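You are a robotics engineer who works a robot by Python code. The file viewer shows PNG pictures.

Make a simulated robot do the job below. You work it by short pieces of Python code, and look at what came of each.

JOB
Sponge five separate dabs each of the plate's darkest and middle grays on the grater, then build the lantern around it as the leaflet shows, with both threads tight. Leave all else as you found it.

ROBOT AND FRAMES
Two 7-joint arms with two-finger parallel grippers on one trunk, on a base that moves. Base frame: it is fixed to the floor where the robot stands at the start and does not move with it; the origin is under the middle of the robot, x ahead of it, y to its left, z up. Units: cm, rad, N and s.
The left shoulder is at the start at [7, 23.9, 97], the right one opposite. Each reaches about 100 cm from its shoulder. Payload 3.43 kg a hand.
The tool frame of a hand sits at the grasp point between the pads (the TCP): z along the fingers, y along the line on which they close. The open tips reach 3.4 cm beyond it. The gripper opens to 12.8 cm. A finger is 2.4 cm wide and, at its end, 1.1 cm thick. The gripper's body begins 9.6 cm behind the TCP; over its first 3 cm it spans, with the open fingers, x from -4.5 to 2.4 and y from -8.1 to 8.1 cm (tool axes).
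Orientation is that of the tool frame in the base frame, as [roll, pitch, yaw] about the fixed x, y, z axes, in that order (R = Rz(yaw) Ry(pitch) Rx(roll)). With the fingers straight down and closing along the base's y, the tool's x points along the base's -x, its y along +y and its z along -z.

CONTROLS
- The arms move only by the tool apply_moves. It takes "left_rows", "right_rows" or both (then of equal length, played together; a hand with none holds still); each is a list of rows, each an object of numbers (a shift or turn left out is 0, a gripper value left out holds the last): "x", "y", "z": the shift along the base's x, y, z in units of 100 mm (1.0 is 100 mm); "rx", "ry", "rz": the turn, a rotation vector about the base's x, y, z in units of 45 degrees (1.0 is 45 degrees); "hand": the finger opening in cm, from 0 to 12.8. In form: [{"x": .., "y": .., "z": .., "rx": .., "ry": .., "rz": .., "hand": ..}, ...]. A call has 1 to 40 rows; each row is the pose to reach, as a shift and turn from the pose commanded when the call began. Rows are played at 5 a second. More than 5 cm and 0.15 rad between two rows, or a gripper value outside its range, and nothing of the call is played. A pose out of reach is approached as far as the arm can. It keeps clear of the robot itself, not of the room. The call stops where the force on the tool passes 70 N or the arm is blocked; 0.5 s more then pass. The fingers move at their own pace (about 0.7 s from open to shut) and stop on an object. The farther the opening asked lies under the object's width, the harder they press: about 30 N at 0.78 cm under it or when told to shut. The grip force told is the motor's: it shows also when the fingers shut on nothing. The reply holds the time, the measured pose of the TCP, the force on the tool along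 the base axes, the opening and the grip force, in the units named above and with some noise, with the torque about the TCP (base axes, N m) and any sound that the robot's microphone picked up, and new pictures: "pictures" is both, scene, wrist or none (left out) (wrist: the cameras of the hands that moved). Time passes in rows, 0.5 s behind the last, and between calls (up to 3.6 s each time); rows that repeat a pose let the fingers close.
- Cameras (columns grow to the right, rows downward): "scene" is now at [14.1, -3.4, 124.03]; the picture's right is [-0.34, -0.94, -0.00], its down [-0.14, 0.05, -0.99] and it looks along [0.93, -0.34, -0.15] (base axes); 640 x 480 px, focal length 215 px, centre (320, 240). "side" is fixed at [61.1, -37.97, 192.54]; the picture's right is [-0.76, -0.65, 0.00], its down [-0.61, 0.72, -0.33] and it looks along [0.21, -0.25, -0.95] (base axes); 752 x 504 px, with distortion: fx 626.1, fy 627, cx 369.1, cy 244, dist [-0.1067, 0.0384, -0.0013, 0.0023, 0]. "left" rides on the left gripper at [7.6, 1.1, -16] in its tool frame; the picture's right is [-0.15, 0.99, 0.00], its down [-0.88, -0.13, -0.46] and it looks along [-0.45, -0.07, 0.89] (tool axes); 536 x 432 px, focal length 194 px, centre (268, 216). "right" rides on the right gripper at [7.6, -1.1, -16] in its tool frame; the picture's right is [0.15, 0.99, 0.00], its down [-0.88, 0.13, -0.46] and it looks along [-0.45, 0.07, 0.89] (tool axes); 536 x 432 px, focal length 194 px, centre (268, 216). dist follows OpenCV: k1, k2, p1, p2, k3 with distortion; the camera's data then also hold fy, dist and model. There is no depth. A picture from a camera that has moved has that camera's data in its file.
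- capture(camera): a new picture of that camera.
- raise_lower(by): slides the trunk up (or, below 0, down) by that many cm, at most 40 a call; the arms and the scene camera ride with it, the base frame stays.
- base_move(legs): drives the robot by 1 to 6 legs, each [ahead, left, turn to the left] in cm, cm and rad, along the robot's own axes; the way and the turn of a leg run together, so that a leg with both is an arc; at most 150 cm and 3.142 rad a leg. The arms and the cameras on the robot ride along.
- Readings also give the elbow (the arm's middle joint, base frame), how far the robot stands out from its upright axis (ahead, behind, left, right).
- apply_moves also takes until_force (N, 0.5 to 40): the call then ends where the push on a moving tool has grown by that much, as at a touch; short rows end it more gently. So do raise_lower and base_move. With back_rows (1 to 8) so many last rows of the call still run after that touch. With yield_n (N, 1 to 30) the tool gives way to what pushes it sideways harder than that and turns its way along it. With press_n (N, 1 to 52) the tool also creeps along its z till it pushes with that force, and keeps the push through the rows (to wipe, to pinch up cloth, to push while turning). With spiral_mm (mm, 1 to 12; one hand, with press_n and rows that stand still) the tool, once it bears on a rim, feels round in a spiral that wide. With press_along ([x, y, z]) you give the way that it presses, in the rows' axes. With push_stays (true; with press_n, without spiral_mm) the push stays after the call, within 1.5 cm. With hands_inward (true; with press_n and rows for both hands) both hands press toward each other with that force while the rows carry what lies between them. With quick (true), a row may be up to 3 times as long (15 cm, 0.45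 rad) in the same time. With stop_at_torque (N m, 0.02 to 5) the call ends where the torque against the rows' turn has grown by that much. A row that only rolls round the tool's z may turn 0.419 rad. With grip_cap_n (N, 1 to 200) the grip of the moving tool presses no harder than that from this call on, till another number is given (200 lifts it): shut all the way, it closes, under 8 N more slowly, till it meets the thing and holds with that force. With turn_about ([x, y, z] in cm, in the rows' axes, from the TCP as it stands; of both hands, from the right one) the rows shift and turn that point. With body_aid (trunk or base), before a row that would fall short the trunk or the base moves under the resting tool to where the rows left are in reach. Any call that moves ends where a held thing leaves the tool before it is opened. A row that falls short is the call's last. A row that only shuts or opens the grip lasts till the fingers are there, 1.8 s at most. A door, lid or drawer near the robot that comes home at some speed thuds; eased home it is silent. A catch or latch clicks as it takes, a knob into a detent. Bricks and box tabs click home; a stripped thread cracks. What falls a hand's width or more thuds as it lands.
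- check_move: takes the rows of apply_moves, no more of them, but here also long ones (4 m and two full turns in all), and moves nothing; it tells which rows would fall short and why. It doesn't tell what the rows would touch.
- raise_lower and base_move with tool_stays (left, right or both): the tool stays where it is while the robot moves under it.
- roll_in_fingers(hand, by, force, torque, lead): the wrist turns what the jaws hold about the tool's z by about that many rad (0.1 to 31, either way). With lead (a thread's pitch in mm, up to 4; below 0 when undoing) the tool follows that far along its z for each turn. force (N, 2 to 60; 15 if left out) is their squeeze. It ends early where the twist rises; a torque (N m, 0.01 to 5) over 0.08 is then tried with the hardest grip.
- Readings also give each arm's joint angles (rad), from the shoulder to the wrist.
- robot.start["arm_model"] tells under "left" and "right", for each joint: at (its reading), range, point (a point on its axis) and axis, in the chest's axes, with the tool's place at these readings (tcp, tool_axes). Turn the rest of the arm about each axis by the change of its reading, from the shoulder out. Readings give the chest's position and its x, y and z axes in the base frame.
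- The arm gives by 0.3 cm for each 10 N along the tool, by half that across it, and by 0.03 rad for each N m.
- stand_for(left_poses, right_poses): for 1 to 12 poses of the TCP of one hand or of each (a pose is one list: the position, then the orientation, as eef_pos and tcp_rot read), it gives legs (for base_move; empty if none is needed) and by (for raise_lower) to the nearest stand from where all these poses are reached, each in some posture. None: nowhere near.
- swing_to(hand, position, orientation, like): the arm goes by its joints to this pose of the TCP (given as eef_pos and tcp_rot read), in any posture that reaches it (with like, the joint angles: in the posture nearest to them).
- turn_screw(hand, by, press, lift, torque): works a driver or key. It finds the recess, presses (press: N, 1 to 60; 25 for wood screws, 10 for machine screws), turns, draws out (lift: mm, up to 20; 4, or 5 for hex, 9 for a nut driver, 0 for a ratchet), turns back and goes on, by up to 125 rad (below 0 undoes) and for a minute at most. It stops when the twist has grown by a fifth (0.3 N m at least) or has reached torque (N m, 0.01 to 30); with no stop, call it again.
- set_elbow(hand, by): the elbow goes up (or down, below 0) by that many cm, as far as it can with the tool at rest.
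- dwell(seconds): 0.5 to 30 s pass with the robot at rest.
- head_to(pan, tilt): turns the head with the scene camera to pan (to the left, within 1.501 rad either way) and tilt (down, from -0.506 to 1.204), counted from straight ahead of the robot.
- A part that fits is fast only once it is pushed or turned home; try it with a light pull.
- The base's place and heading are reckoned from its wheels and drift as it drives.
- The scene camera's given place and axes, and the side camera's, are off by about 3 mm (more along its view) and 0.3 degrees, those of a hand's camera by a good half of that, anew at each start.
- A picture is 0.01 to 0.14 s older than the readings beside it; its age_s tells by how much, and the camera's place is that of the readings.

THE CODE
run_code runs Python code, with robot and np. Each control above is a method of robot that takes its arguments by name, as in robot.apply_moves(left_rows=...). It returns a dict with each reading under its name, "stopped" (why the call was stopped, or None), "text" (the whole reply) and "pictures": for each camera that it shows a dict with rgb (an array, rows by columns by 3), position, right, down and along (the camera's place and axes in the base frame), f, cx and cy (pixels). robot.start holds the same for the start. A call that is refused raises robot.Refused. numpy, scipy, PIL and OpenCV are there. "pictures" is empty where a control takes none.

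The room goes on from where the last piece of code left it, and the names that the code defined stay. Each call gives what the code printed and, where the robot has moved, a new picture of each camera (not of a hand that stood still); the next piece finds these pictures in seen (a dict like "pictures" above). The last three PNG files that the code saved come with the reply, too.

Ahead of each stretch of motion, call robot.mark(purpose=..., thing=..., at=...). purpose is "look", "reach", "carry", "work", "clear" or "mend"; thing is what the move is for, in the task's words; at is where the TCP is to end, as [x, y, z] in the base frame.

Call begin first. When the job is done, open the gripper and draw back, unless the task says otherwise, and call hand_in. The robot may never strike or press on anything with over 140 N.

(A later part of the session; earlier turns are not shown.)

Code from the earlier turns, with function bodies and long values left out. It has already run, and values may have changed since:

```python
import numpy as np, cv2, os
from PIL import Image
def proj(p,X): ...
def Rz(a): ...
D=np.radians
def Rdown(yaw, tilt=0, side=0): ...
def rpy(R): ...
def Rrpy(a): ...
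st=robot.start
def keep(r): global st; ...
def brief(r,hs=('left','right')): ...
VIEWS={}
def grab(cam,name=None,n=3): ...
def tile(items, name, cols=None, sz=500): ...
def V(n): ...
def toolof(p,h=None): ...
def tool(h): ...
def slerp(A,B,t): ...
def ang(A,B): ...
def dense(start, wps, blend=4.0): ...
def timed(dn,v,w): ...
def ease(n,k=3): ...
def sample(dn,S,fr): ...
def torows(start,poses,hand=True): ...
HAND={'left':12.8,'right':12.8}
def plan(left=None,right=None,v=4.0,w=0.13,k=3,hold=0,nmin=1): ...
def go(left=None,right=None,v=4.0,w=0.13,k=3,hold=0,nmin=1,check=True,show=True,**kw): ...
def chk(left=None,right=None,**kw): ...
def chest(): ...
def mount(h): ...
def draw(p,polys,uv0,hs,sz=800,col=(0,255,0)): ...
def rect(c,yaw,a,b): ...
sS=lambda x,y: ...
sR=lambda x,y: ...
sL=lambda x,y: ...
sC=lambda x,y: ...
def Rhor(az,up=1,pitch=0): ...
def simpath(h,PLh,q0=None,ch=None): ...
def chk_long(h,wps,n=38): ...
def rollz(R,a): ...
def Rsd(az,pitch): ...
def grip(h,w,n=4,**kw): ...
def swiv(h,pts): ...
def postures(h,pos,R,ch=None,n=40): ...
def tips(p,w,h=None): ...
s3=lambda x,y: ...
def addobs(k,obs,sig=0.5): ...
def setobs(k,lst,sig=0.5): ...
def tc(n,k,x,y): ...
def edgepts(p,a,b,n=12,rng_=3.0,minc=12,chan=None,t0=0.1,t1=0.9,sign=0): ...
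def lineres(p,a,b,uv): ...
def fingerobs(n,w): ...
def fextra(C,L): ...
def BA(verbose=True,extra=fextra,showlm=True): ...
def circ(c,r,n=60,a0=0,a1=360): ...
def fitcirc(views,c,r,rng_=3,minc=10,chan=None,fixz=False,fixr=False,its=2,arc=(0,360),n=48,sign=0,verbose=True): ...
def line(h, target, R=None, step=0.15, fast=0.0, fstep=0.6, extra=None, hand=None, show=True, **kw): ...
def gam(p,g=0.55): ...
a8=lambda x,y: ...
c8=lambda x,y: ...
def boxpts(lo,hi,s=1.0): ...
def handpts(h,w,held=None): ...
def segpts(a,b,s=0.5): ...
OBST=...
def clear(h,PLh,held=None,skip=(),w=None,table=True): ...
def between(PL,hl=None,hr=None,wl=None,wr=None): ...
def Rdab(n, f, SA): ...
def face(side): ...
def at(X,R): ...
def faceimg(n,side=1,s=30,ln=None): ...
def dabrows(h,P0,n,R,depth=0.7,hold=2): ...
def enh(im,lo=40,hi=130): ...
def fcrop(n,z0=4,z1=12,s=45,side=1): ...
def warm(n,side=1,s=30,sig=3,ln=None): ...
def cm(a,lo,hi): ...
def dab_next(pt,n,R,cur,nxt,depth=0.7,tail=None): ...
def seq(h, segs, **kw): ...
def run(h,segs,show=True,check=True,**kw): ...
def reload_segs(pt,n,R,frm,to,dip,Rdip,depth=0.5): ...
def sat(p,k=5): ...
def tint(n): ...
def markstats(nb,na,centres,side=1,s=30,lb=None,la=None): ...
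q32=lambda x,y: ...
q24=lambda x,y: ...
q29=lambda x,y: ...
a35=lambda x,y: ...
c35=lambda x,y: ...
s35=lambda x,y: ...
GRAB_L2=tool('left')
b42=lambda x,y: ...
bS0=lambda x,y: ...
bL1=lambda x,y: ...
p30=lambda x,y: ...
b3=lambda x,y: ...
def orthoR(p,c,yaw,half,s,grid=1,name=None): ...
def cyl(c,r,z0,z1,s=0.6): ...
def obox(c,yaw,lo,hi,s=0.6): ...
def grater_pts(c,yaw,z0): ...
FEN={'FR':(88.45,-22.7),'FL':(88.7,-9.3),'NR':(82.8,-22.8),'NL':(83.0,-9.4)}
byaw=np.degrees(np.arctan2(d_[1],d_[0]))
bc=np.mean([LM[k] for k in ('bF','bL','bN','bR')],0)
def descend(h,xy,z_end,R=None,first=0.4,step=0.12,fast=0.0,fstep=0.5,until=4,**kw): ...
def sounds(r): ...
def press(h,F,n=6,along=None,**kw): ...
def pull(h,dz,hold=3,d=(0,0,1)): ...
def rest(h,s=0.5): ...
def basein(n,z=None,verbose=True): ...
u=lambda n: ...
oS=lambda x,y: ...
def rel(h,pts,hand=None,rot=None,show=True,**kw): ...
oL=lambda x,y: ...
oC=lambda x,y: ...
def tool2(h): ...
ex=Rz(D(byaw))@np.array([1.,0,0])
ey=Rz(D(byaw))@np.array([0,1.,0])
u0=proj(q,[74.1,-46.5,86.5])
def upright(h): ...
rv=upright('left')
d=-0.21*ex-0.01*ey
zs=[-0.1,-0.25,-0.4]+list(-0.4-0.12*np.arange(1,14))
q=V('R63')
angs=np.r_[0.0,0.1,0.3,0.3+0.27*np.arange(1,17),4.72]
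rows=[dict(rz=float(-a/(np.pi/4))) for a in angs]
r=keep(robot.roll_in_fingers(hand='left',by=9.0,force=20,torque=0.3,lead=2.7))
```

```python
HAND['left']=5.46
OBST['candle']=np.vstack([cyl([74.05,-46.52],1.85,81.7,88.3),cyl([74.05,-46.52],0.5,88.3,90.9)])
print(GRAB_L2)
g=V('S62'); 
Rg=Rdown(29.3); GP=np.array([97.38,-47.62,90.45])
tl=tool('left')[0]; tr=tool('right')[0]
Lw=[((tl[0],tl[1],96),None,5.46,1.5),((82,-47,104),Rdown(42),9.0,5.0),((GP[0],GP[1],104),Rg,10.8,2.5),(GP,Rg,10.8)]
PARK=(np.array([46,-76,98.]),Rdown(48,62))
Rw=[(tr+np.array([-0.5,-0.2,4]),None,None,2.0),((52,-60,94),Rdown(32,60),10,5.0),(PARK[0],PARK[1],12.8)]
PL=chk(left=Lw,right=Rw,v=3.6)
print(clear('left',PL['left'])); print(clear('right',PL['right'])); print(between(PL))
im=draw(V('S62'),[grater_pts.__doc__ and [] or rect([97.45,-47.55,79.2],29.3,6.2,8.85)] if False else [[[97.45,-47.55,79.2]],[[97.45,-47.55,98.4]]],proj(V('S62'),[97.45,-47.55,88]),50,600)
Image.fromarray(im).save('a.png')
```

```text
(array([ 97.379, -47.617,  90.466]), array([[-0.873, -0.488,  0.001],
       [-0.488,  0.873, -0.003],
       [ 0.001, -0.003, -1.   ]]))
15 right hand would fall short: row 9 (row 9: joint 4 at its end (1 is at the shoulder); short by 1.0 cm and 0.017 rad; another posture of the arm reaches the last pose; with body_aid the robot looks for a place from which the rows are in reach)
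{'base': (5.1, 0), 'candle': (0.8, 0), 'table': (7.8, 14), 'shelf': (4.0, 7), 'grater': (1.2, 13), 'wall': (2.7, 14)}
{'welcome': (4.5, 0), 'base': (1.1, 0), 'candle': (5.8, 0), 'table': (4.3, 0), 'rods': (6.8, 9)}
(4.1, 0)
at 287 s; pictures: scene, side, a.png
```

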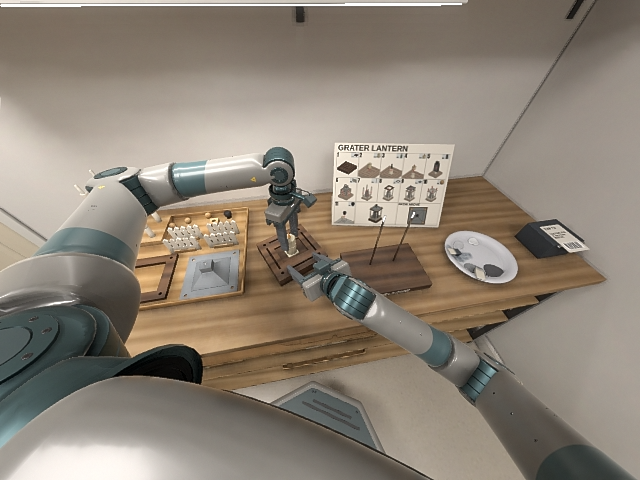

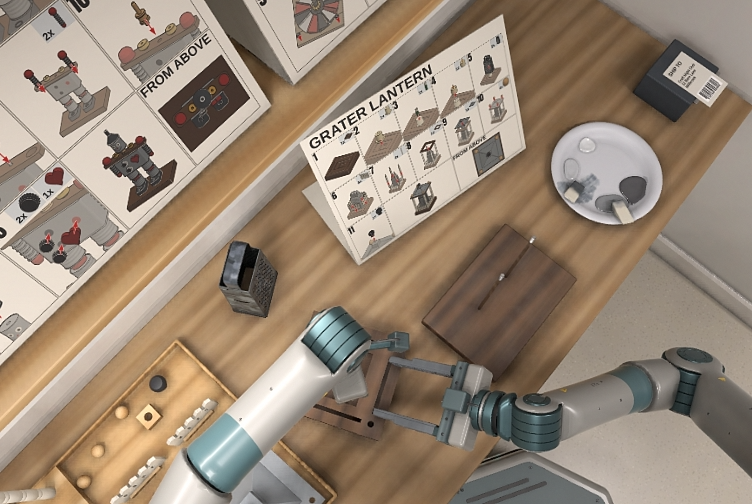

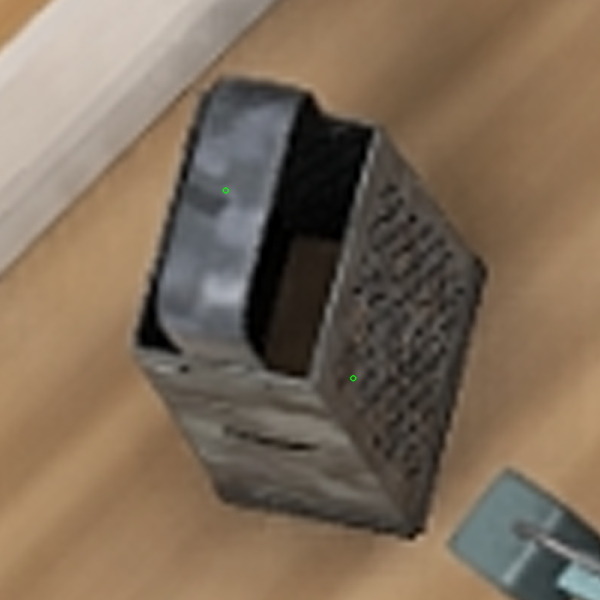

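```python
PARK=(np.array([48,-77,95.]),Rdown(52,58))
Rw=[(tr+np.array([-0.5,-0.2,3.5]),None,None,2.0),((54,-62,90.5),Rdown(36,58),None,5.0),(PARK[0],PARK[1])]
PL=chk(left=Lw,right=Rw,v=3.2)
print(clear('left',PL['left'])); print(clear('right',PL['right'])); print(between(PL))
c=robot.check_move(**plan(Lw,Rw,3.2,0.13,3,1,1)[0])['text']
if 'every row is in reach' in c:
    robot.mark(purpose='reach',thing='grater',at=list(GP))
    r=go(left=Lw,right=Rw,v=3.2,hold=1)
```

```text
17 every row is in reach
{'base': (4.9, 0), 'candle': (0.8, 0), 'table': (7.8, 16), 'shelf': (4.0, 7), 'grater': (1.2, 15), 'wall': (2.7, 16)}
{'welcome': (4.3, 0), 'base': (1.0, 0), 'candle': (5.8, 0), 'table': (4.2, 0), 'rods': (5.7, 10)}
(4.1, 0)
rows 18
t 292.4 stopped: None
  left [ 97.54 -47.56  90.32] [ 3.139  0.001 -2.627] F [-0.4, -0.1, -1.3] M [0.0, 0.02, -0.03] w 10.76 g 0.1 
     q [1.417, 0.728, -1.417, 1.15, -1.7, 1.569, -1.651] elb [75.59, -21.34, 114.6]
  right [ 47.9  -77.17  94.22] [-3.139  0.988 -2.232] F [-0.1, 0.2, -0.2] M [0.0, 0.02, 0.04] w 8.07 g 0.1 
     q [1.011, 1.082, -1.258, 2.232, 1.74, -0.679, -0.599] elb [5.28, -107.45, 108.43]
  extra {"left joints allow a turn about the tool's z of": [1.222, -4.712], "right joints allow a turn about the tool's z of": [3.665, -2.443]}
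at 292 s; pictures: scene, right, left, side
```

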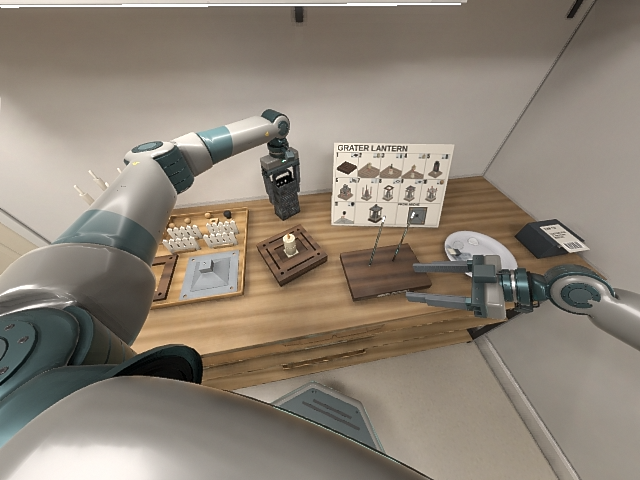

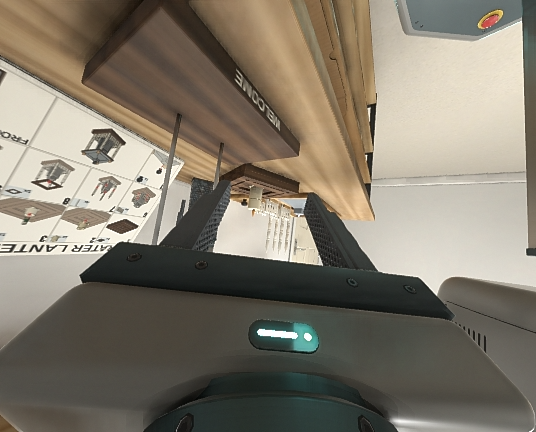

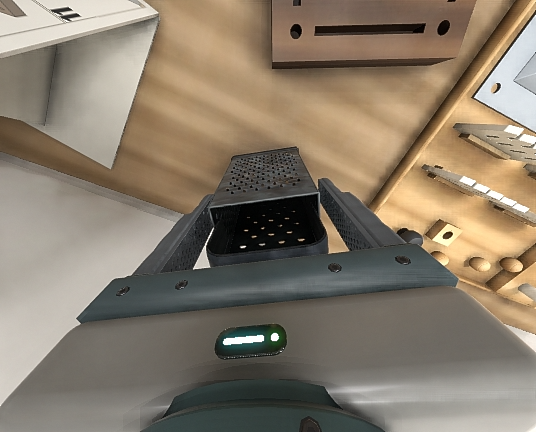

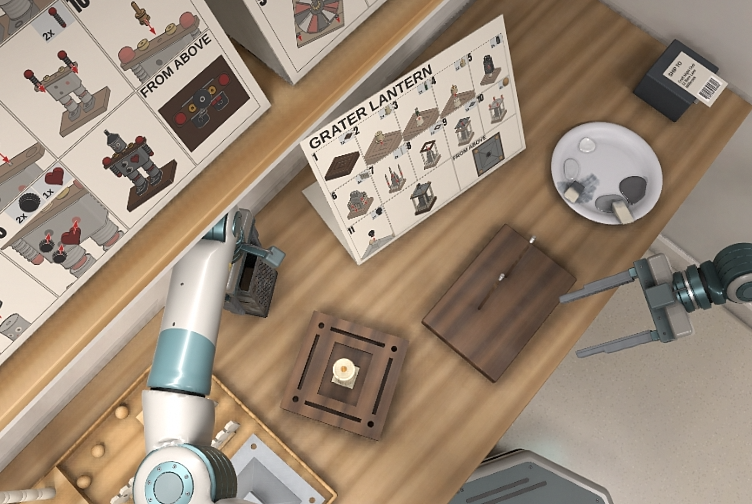

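```python
grab('left','L66'); grab('side','S66'); grab('scene','C66'); grab('right','R66')
p=V('L66'); t,R=toolof(VIEWS['L66']); print(t,rpy(R))
foot=rect([97.45,-47.55,79.2],29.3,6.2,8.85)
im=draw(p,[foot]+tips(VIEWS['L66'],10.76),(266,195),70,900)
Image.fromarray(im).save('a.png')
im=draw(V('S66'),[rect([bc[0],bc[1],82.5],byaw,18,18),rect([bc[0],bc[1],82.5],byaw,7,9.55)],proj(V('S66'),bc),75,800)
Image.fromarray(im).save('b.png')
```

```text
[ 97.594 -47.499  90.341] [ 3.138  0.003 -2.627]
at 292 s; pictures: a.png, b.png
```

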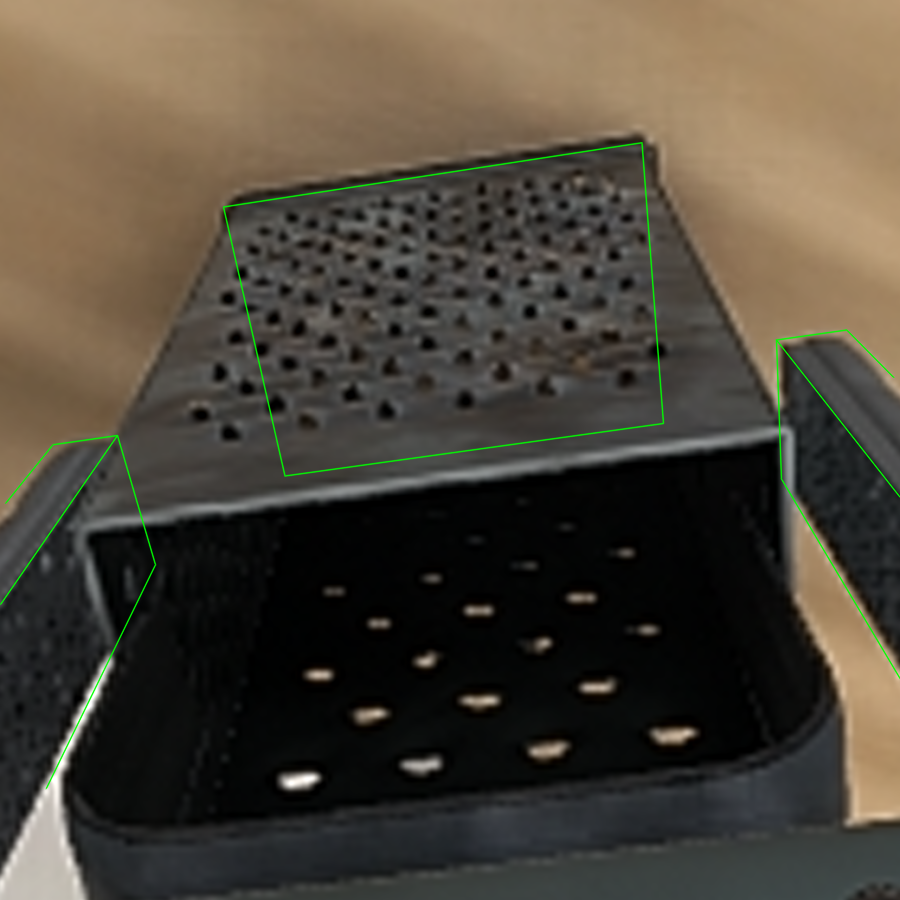

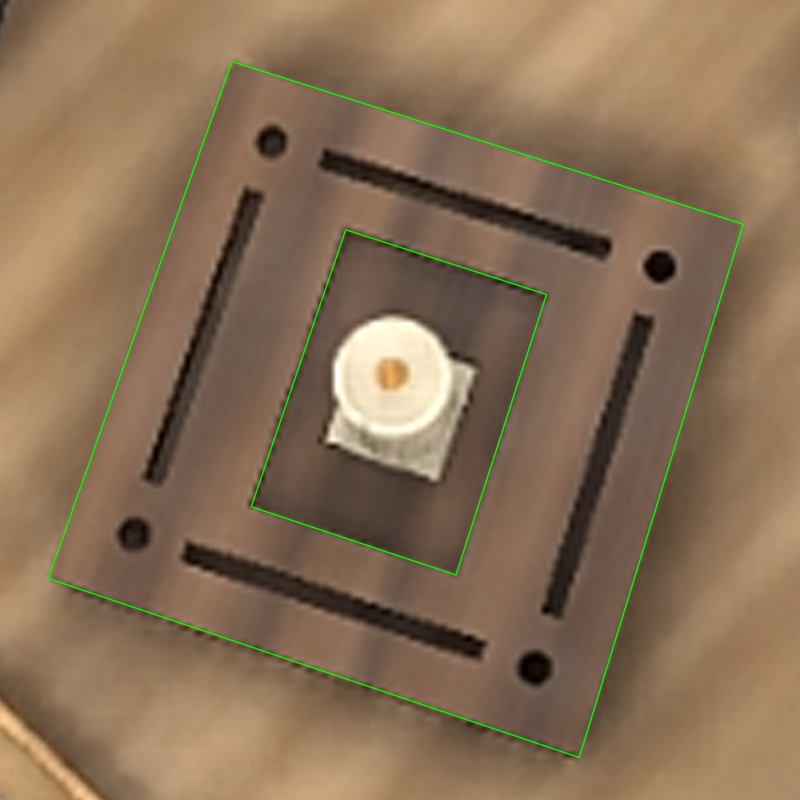

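```python
eg=Rz(D(29.3))@np.array([1.,0,0])
d=-0.25*eg+np.array([0,0,0.1])
r=rel('left',[d]*5,hand=[9.6,8.9,0,0,0])
grab('left','L67'); t,R=toolof(VIEWS['L67'])
if 7.7<r['left_width']<8.5:
    del OBST['grater']
    heldg=boxpts([-3.1,-4.45,-8],[3.1,4.45,11.25],0.8)
    Rb=Rdown(byaw)
    robot.mark(purpose='carry',thing='grater',at=[74.1,-46.52,94.6])
    segs=[([((t[0]-0.3,t[1],t[2]+4),None,None,3.0),((88,-47,103.8),Rdown(26),None,4.0),((74.08,-46.52,104),Rb,None,1.0),((74.08,-46.52,102.6),Rb)],3.2,3),([((74.08,-46.52,94.7),Rb)],2.0,3),1]
    rows,poses=seq('left',segs); print(len(rows)); print(clear('left',poses,heldg,w=8.1))
    for q in poses: print(np.round(q[0],1),end=' ')
```

```text
rows 5 None | pos [97.23, -47.47, 90.52] [3.141, 0.001, -2.628] F [0.2, -1.3, 0.0] M [0.07, -0.03, -0.02] w 8.09 g 29.8 []
19
{'wall': (2.8, 0), 'base': (1.1, 18), 'table': (1.1, 0), 'shelf': (4.1, 7), 'candle': (0.1, 16)}
[ 97.3 -47.5  91.5] [ 97.  -47.5  93.6] [ 95.4 -47.4  96.3] [ 93.2 -47.3  98.5] [ 91.  -47.2 100.8] [ 88.5 -47.  102.7] [ 85.6 -46.9 103.7] [ 82.4 -46.8 103.9] [ 79.3 -46.7 103.9] [ 76.1 -46.6 104. ] [ 74.2 -46.5 103.6] [ 74.1 -46.5 102.6] [ 74.1 -46.5 101.9] [ 74.1 -46.5 100.6] [ 74.1 -46.5  98.6] [ 74.1 -46.5  96.7] [ 74.1 -46.5  95.4] [ 74.1 -46.5  94.7] [ 74.1 -46.5  94.7]
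at 295 s; pictures: scene, left, side
```

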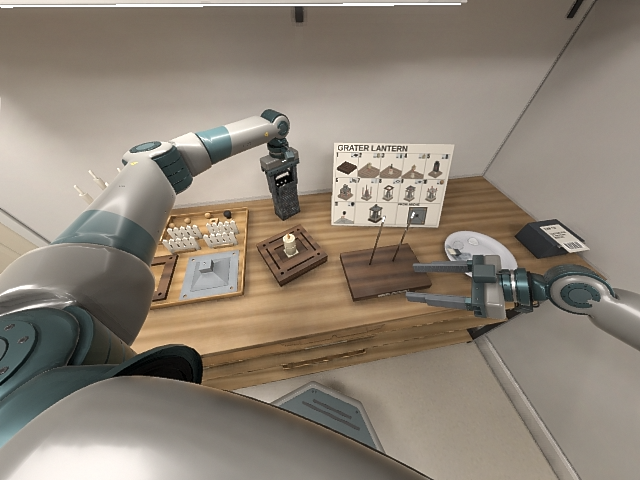

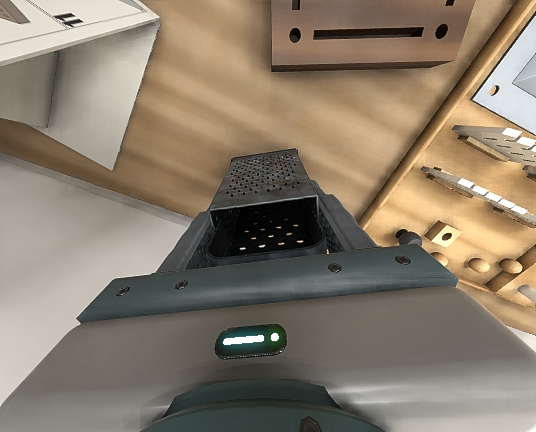

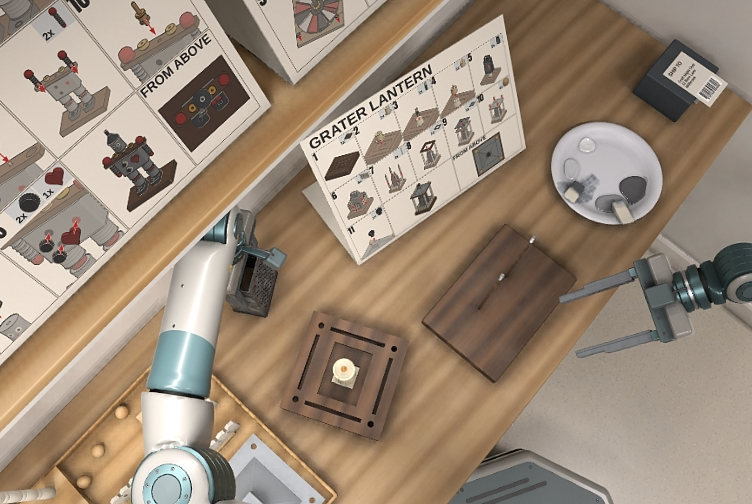

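```python
r=run('left',segs)
```

```text
rows 19
t 298.9 stopped: None
  left [ 74.07 -46.45  94.76] [ 3.136  0.004 -2.754] F [-0.6, 0.4, -0.6] M [-0.01, 0.01, 0.03] w 8.09 g 30.4 
     q [1.438, 0.934, -1.417, 2.059, -1.62, 1.653, -1.077] elb [73.71, -12.55, 116.08]
  extra {"left joints allow a turn about the tool's z of": [1.92, -4.014]}
   tool [ 73.974 -46.618  94.704]
at 299 s; pictures: scene, left, side
```

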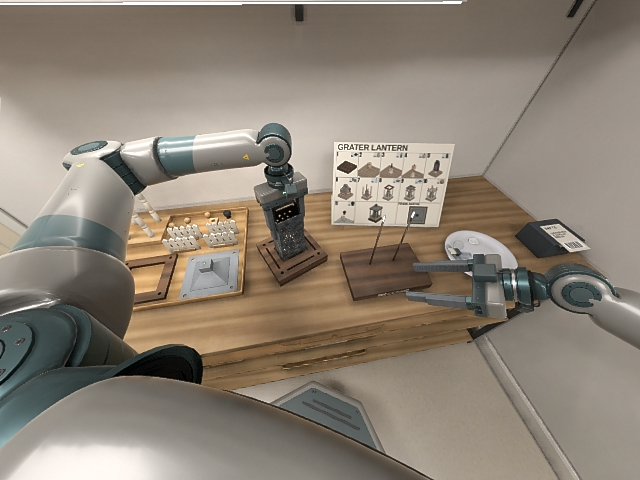

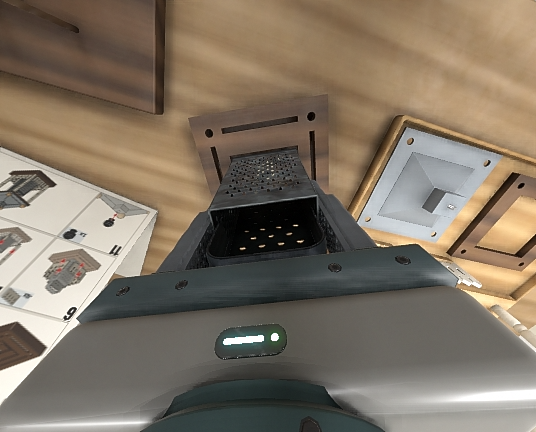

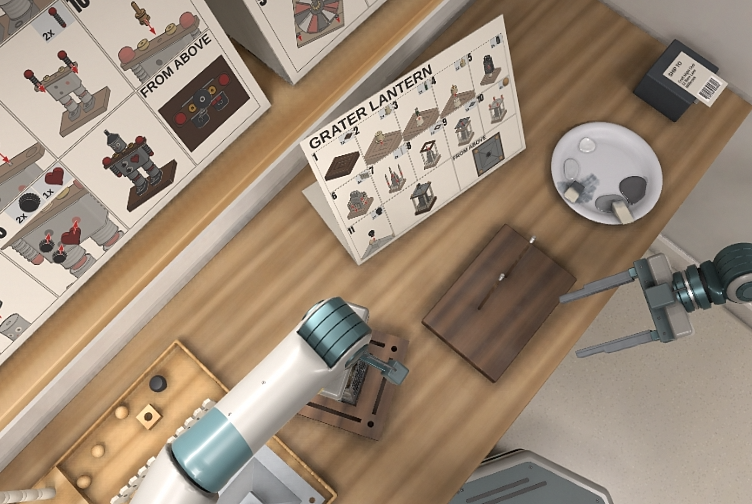

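```python
grab('left','L68'); grab('side','S68'); grab('scene','C68'); grab('right','R68')
p=V('L68'); t,R=toolof(VIEWS['L68']); print(t,rpy(R))
b=basein('L68')
footT=np.array([t+R@np.array([i*3.1,j*4.425,11.3]) for i,j in [(1,1),(1,-1),(-1,-1),(-1,1),(1,1)]])
im=draw(p,[footT,rect([b[0][0],b[0][1],82.5],b[1],7,9.55)],(266,165),50,1000)
Image.fromarray(im[:700]).save('a.png')
Image.fromarray(tile([(p,(266,165),50)],None,1,1000)[:700]).save('b.png')
```

```text
[ 73.974 -46.618  94.704] [ 3.135  0.003 -2.755]
L68 base [ 74.118 -46.516] yaw 22.06 n 2 scale 0.9985
at 299 s; pictures: a.png, b.png
```

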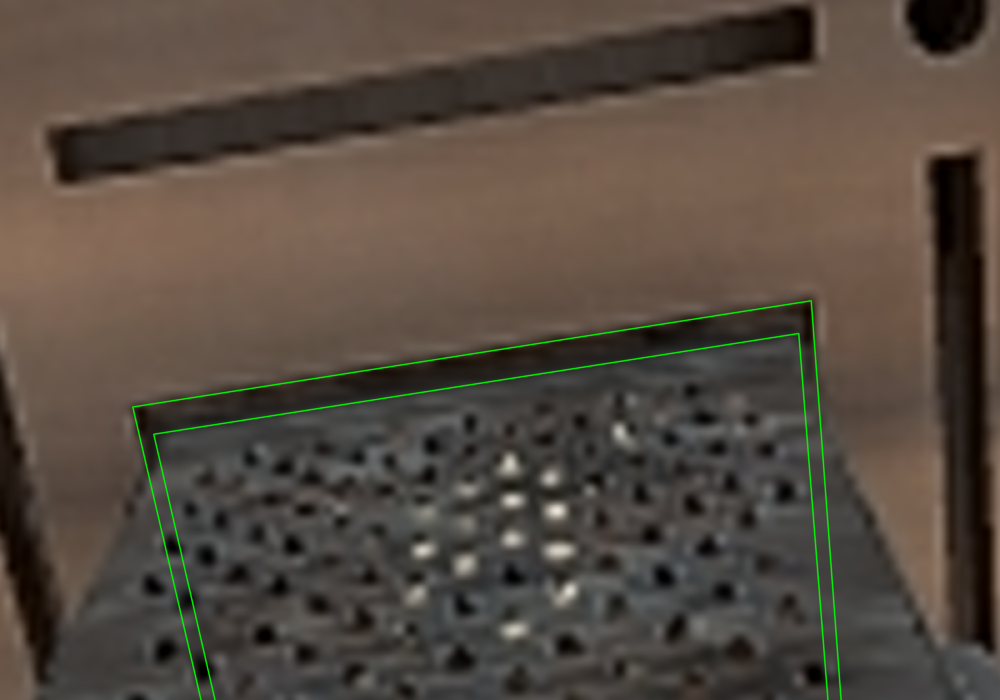

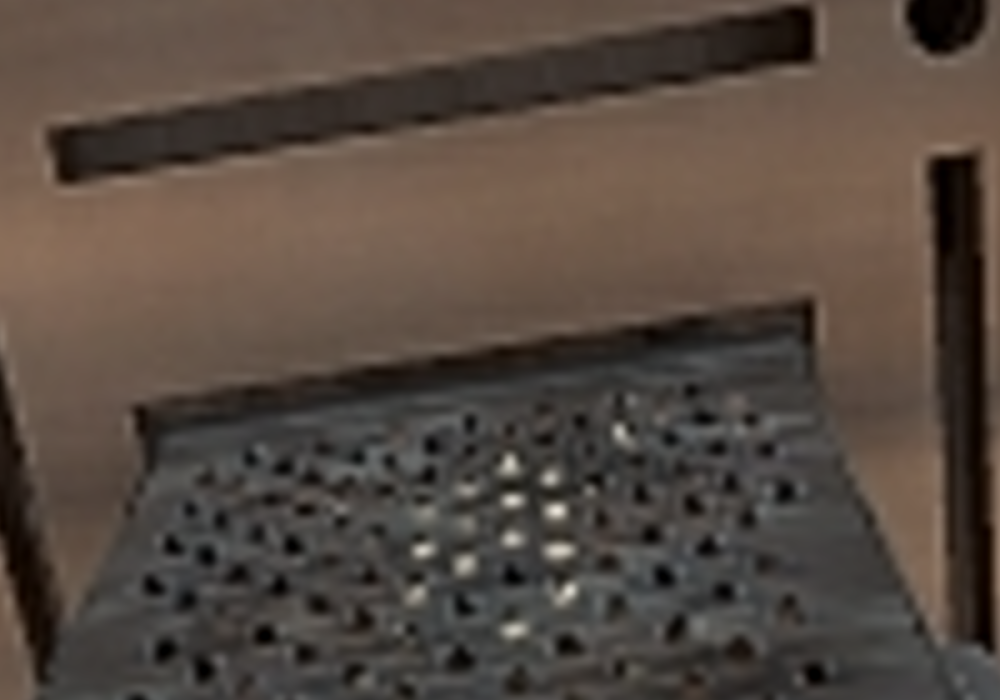

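```python
d=0.17*ex+0.05*ey
zs=[-0.25,-0.55,-0.85,-1.1,-1.3,-1.45,-1.6,-1.72,-1.84,-1.96,-2.08]
r=rel('left',[(d[0],d[1],z) for z in zs],rot=upright('left')*0.7,until_force=5)
grab('left','L69'); p=V('L69'); t,R=toolof(VIEWS['L69']); print(t, 'foot z',t[2]-11.3); b=basein('L69')
Image.fromarray(tile([(p,(266,165),50)],None,1,1000)[:700]).save('b.png')
```

```text
rows 11 stopped in row 5 (left hand): the force  | pos [74.21, -46.46, 94.11] [3.141, -0.004, -2.754] F [0.2, 0.8, 0.6] M [0.07, -0.02, 0.0] w 8.09 g 29.7 []
[ 74.247 -46.406  94.108] foot z 82.80812413367265
L69 base [ 74.228 -46.407] yaw 21.92 n 2 scale 1.0002
at 300 s; pictures: scene, left, side, b.png
```

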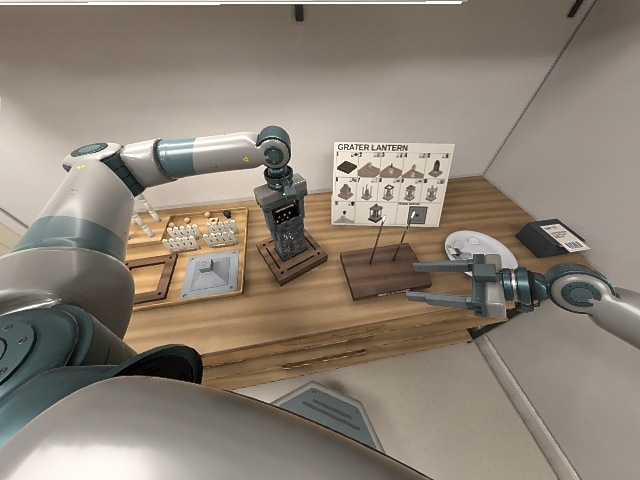

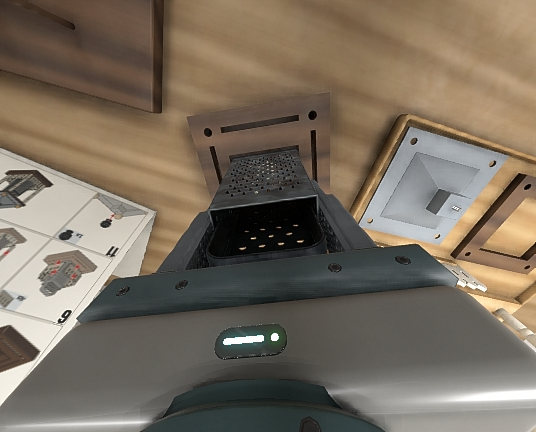

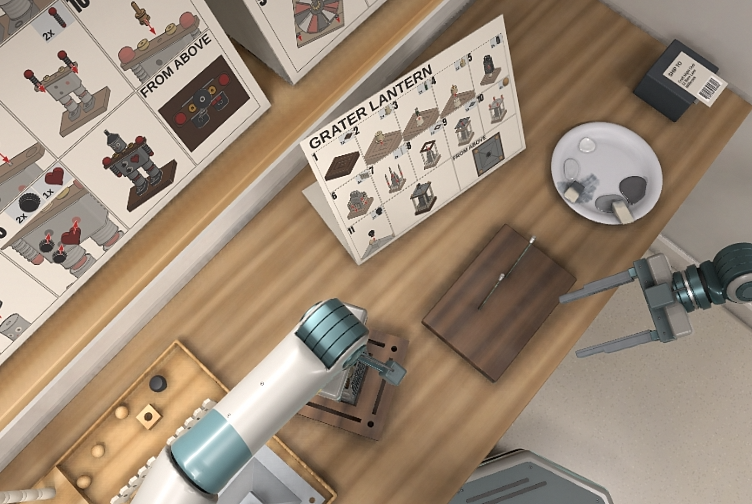

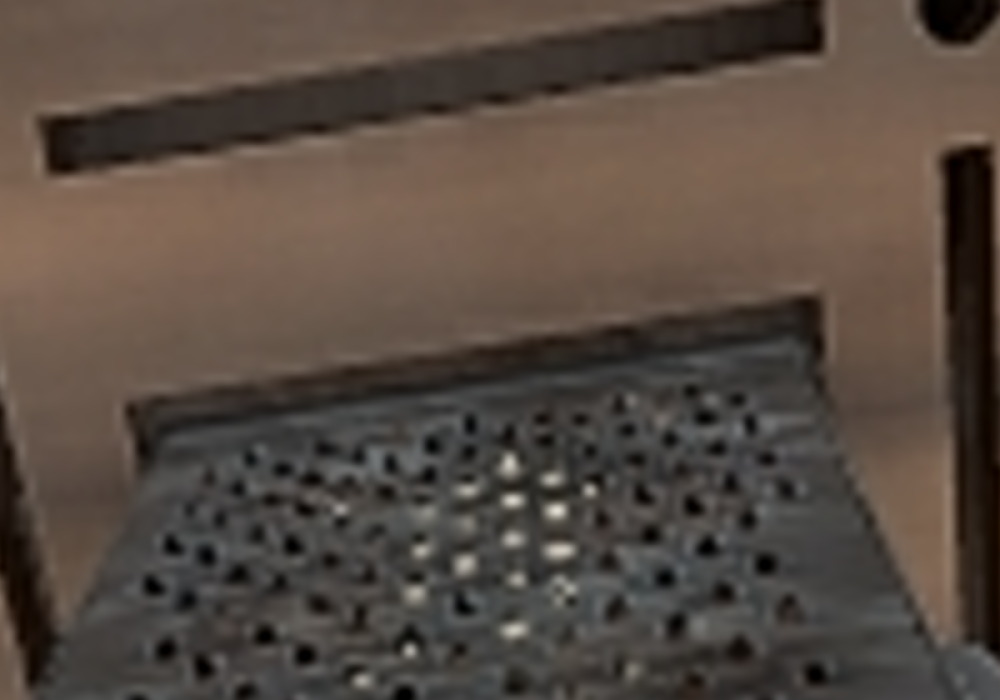

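```python
grab('side','S69'); grab('scene','C69'); grab('right','R69')
ims=[tile([(V(n),(266,160),45)],None,1,1200)[350:800] for n in ['L67','L68','L69']]
im=np.vstack(ims); Image.fromarray((255*(im/255.)**0.55).astype(np.uint8)).save('a.png')
ims=[tile([(V(n),proj(V(n),[74.1,-46.5,83]),24)],None,1,600) for n in ['S69','C69','R69']]
im=np.hstack(ims); Image.fromarray((255*(im/255.)**0.6).astype(np.uint8)).save('b.png')
```

```text
at 300 s; pictures: a.png, b.png
```

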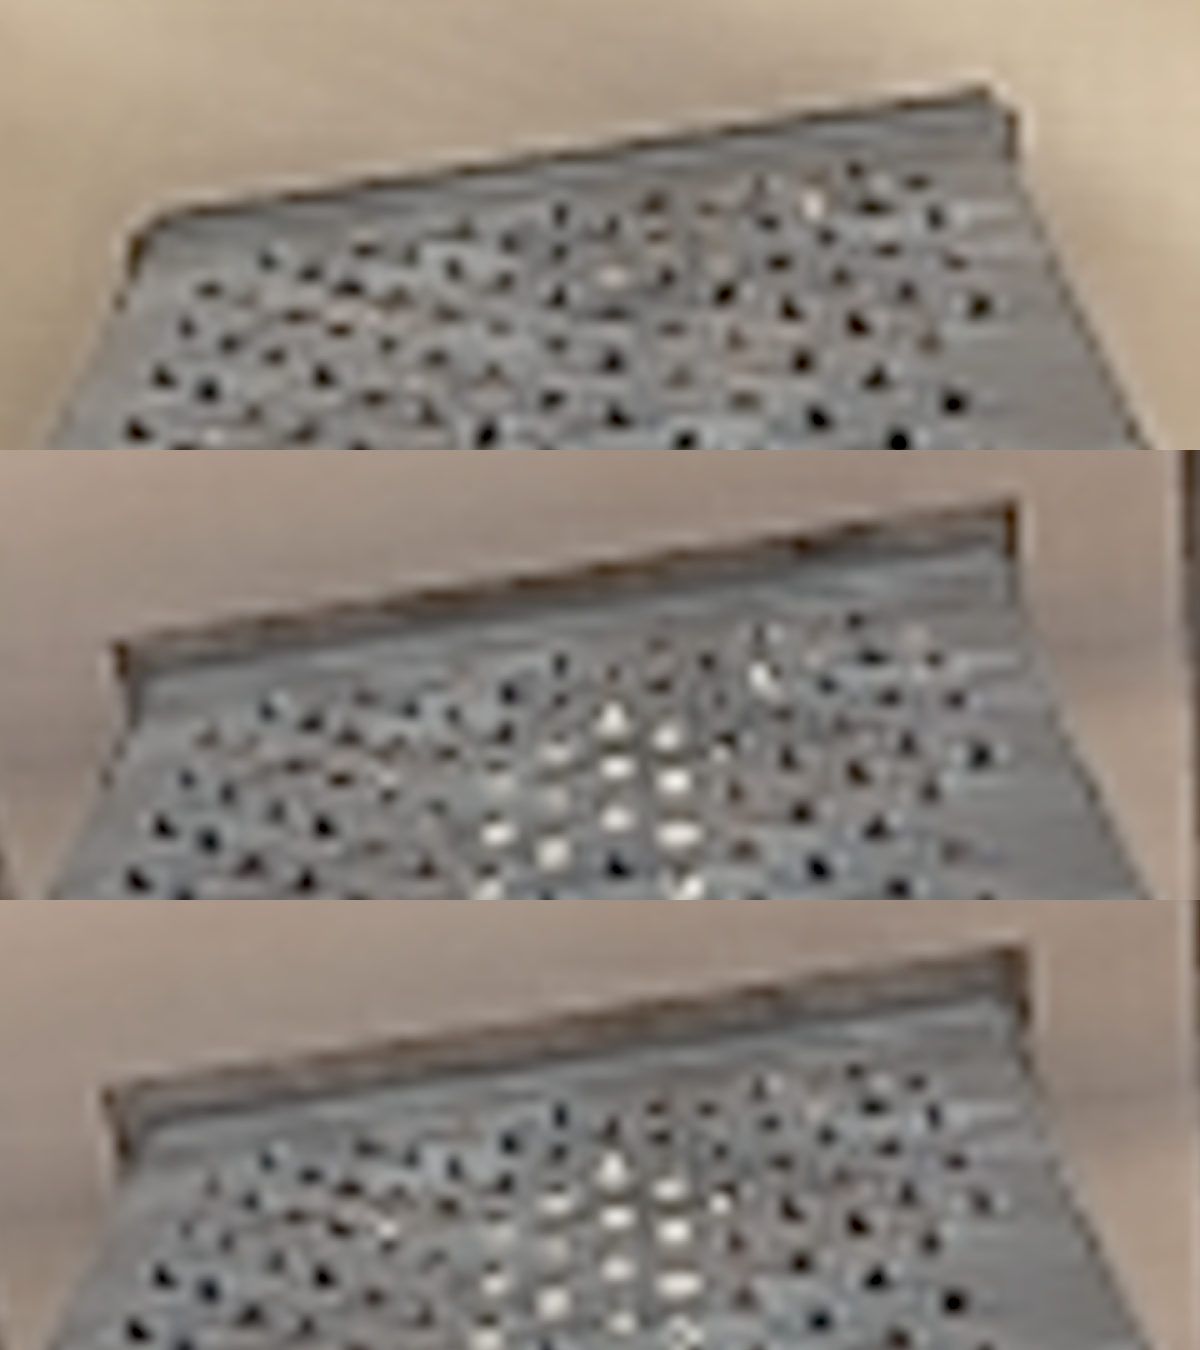

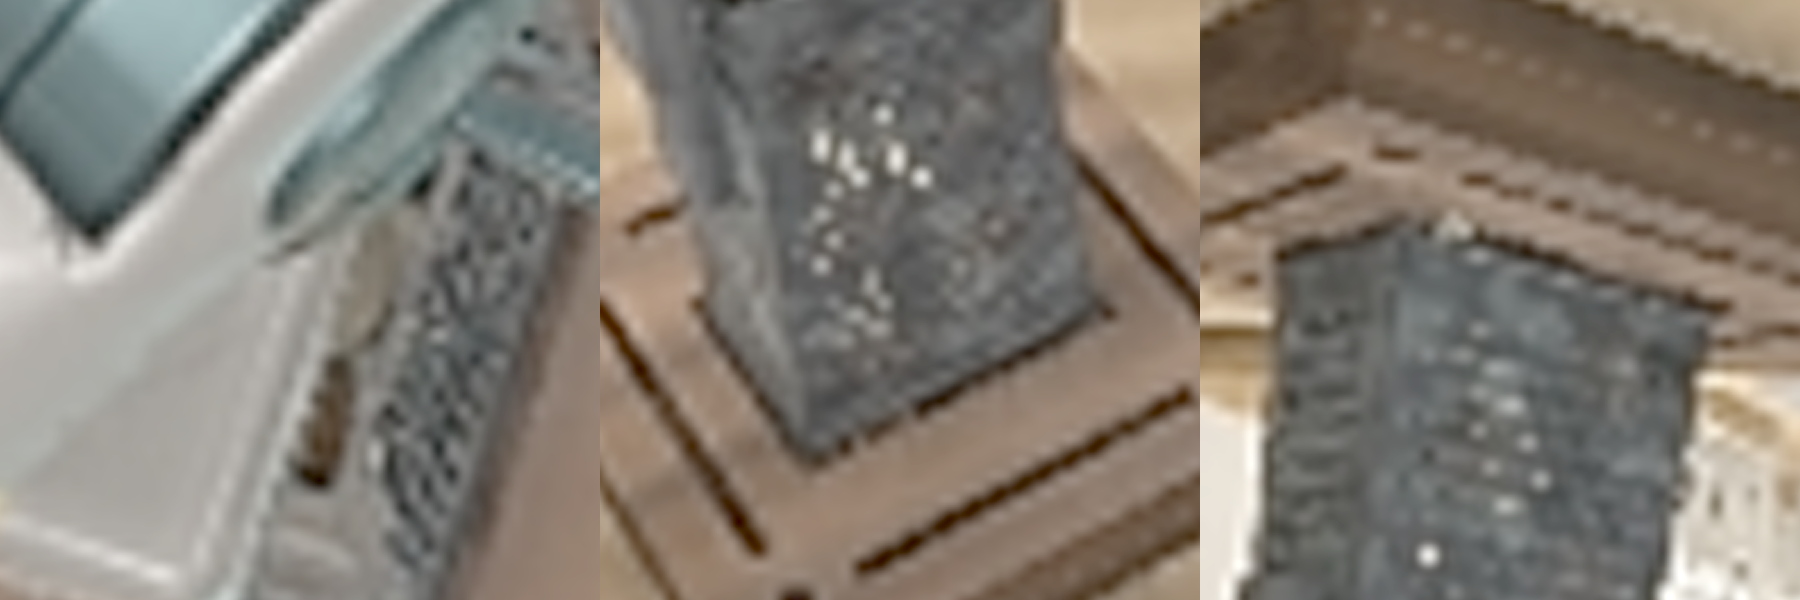

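```python
robot.mark(purpose='carry',thing='grater',at=[74.03,-46.55,93.2])
d=-0.21*ex-0.02*ey
pts=[(d[0]*0.5,d[1]*0.5,0.1),(d[0],d[1],0.1)]+[(d[0],d[1],z) for z in (-0.05,-0.2,-0.35,-0.5,-0.65,-0.8,-0.95,-1.1,-1.25,-1.4)]
r=rel('left',pts,until_force=5)
grab('left','L70'); p=V('L70'); t,R=toolof(VIEWS['L70']); print(t, 'foot z',t[2]-11.3); b=basein('L70')
im=np.vstack([tile([(V(n),(266,160),45)],None,1,1200)[350:800] for n in ['L69','L70']]); Image.fromarray((255*(im/255.)**0.55).astype(np.uint8)).save('a.png')
```

```text
rows 12 stopped in row 11 (left hand): the force | pos [74.05, -46.56, 93.22] [3.141, -0.004, -2.756] F [0.3, -0.2, 0.5] M [0.06, -0.07, -0.02] w 8.09 g 29.9 []
[ 73.956 -46.646  93.305] foot z 82.00513579646297
L70 base [ 74.149 -46.616] yaw 22.03 n 2 scale 0.9995
at 303 s; pictures: scene, left, side, a.png
```

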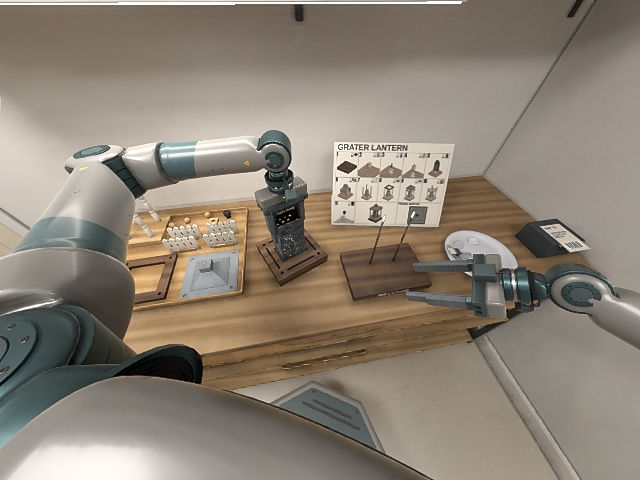

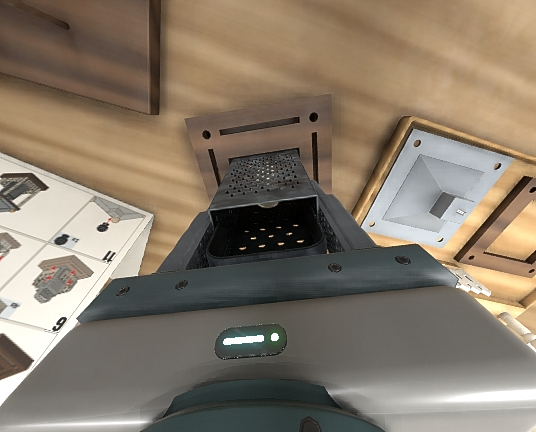

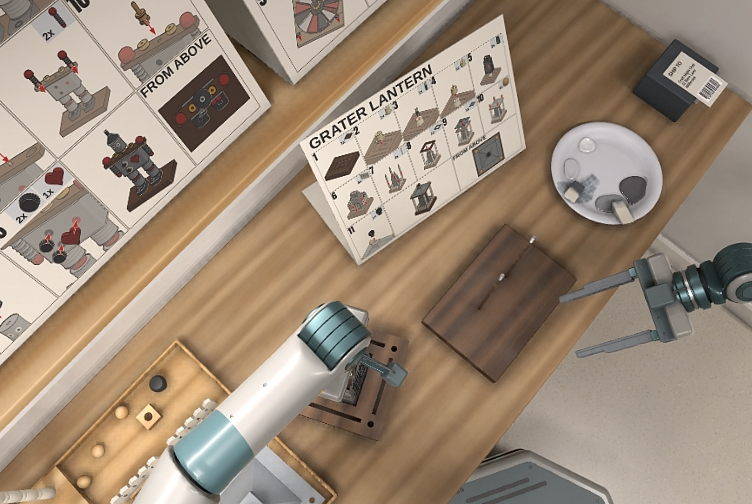

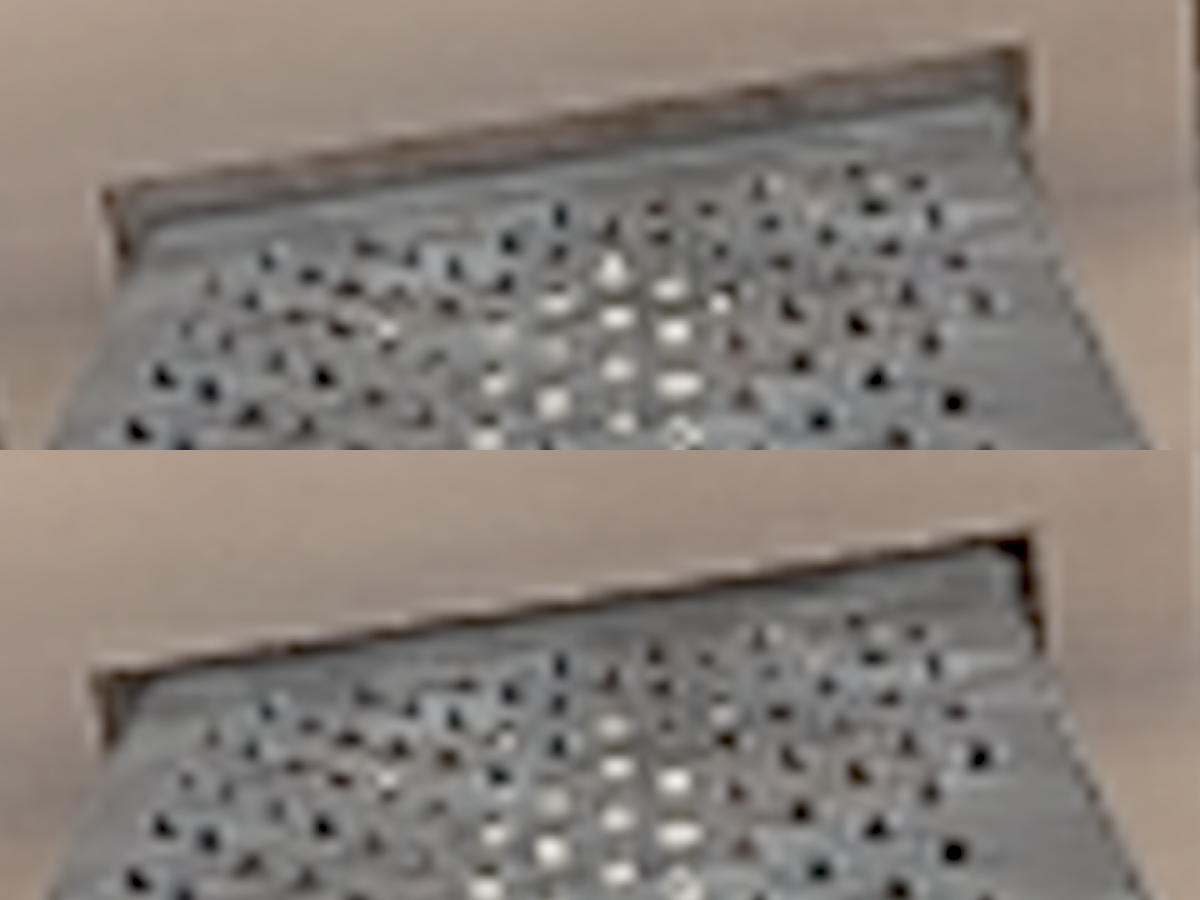

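```python
robot.mark(purpose='work',thing='grater',at=[74.05,-46.56,93.2])
r=press('left',10,n=3); print(r['left_eef_pos'])
robot.mark(purpose='clear',thing='grater',at=[74.05,-46.56,106.5])
r=rel('left',[(0,0,0.4),(0,0,0.45)],hand=[10.4,10.4])
grab('left','L71'); grab('side','S71'); basein('L71')
OBST['grater']=grater_pts([74.05,-46.53,0],byaw,81.9); OBST.pop('candle',None)
print(FEN)
Image.fromarray(cv2.resize(VIEWS['L55']['rgb'][:150,100:480],None,fx=4,fy=4,interpolation=cv2.INTER_CUBIC)).save('a.png')
Image.fromarray(cv2.resize(VIEWS['S60']['rgb'][384:504,90:270],None,fx=8,fy=8,interpolation=cv2.INTER_CUBIC)).save('b.png')
```

```text
press 10 None F [0.2, 0.3, 8.7] [0.29, -0.36, 5.39] M [0.35, -0.06, -0.04] moved [-0.044  0.102 -0.124] tool [ 73.912 -46.545  93.181] w 8.09 []
[74.03, -46.61, 93.19]
rows 2 None | pos [73.95, -46.45, 93.27] [-3.14, -0.003, -2.757] F [-0.8, 0.1, 0.3] M [0.01, -0.01, 0.0] w 10.37 g 0.1 []
L71 base [ 74.059 -46.531] yaw 21.94 n 2 scale 1.0022
{'FR': (88.45, -22.7), 'FL': (88.7, -9.3), 'NR': (82.8, -22.8), 'NL': (83.0, -9.4)}
at 305 s; pictures: scene, left, side, a.png, b.png
```

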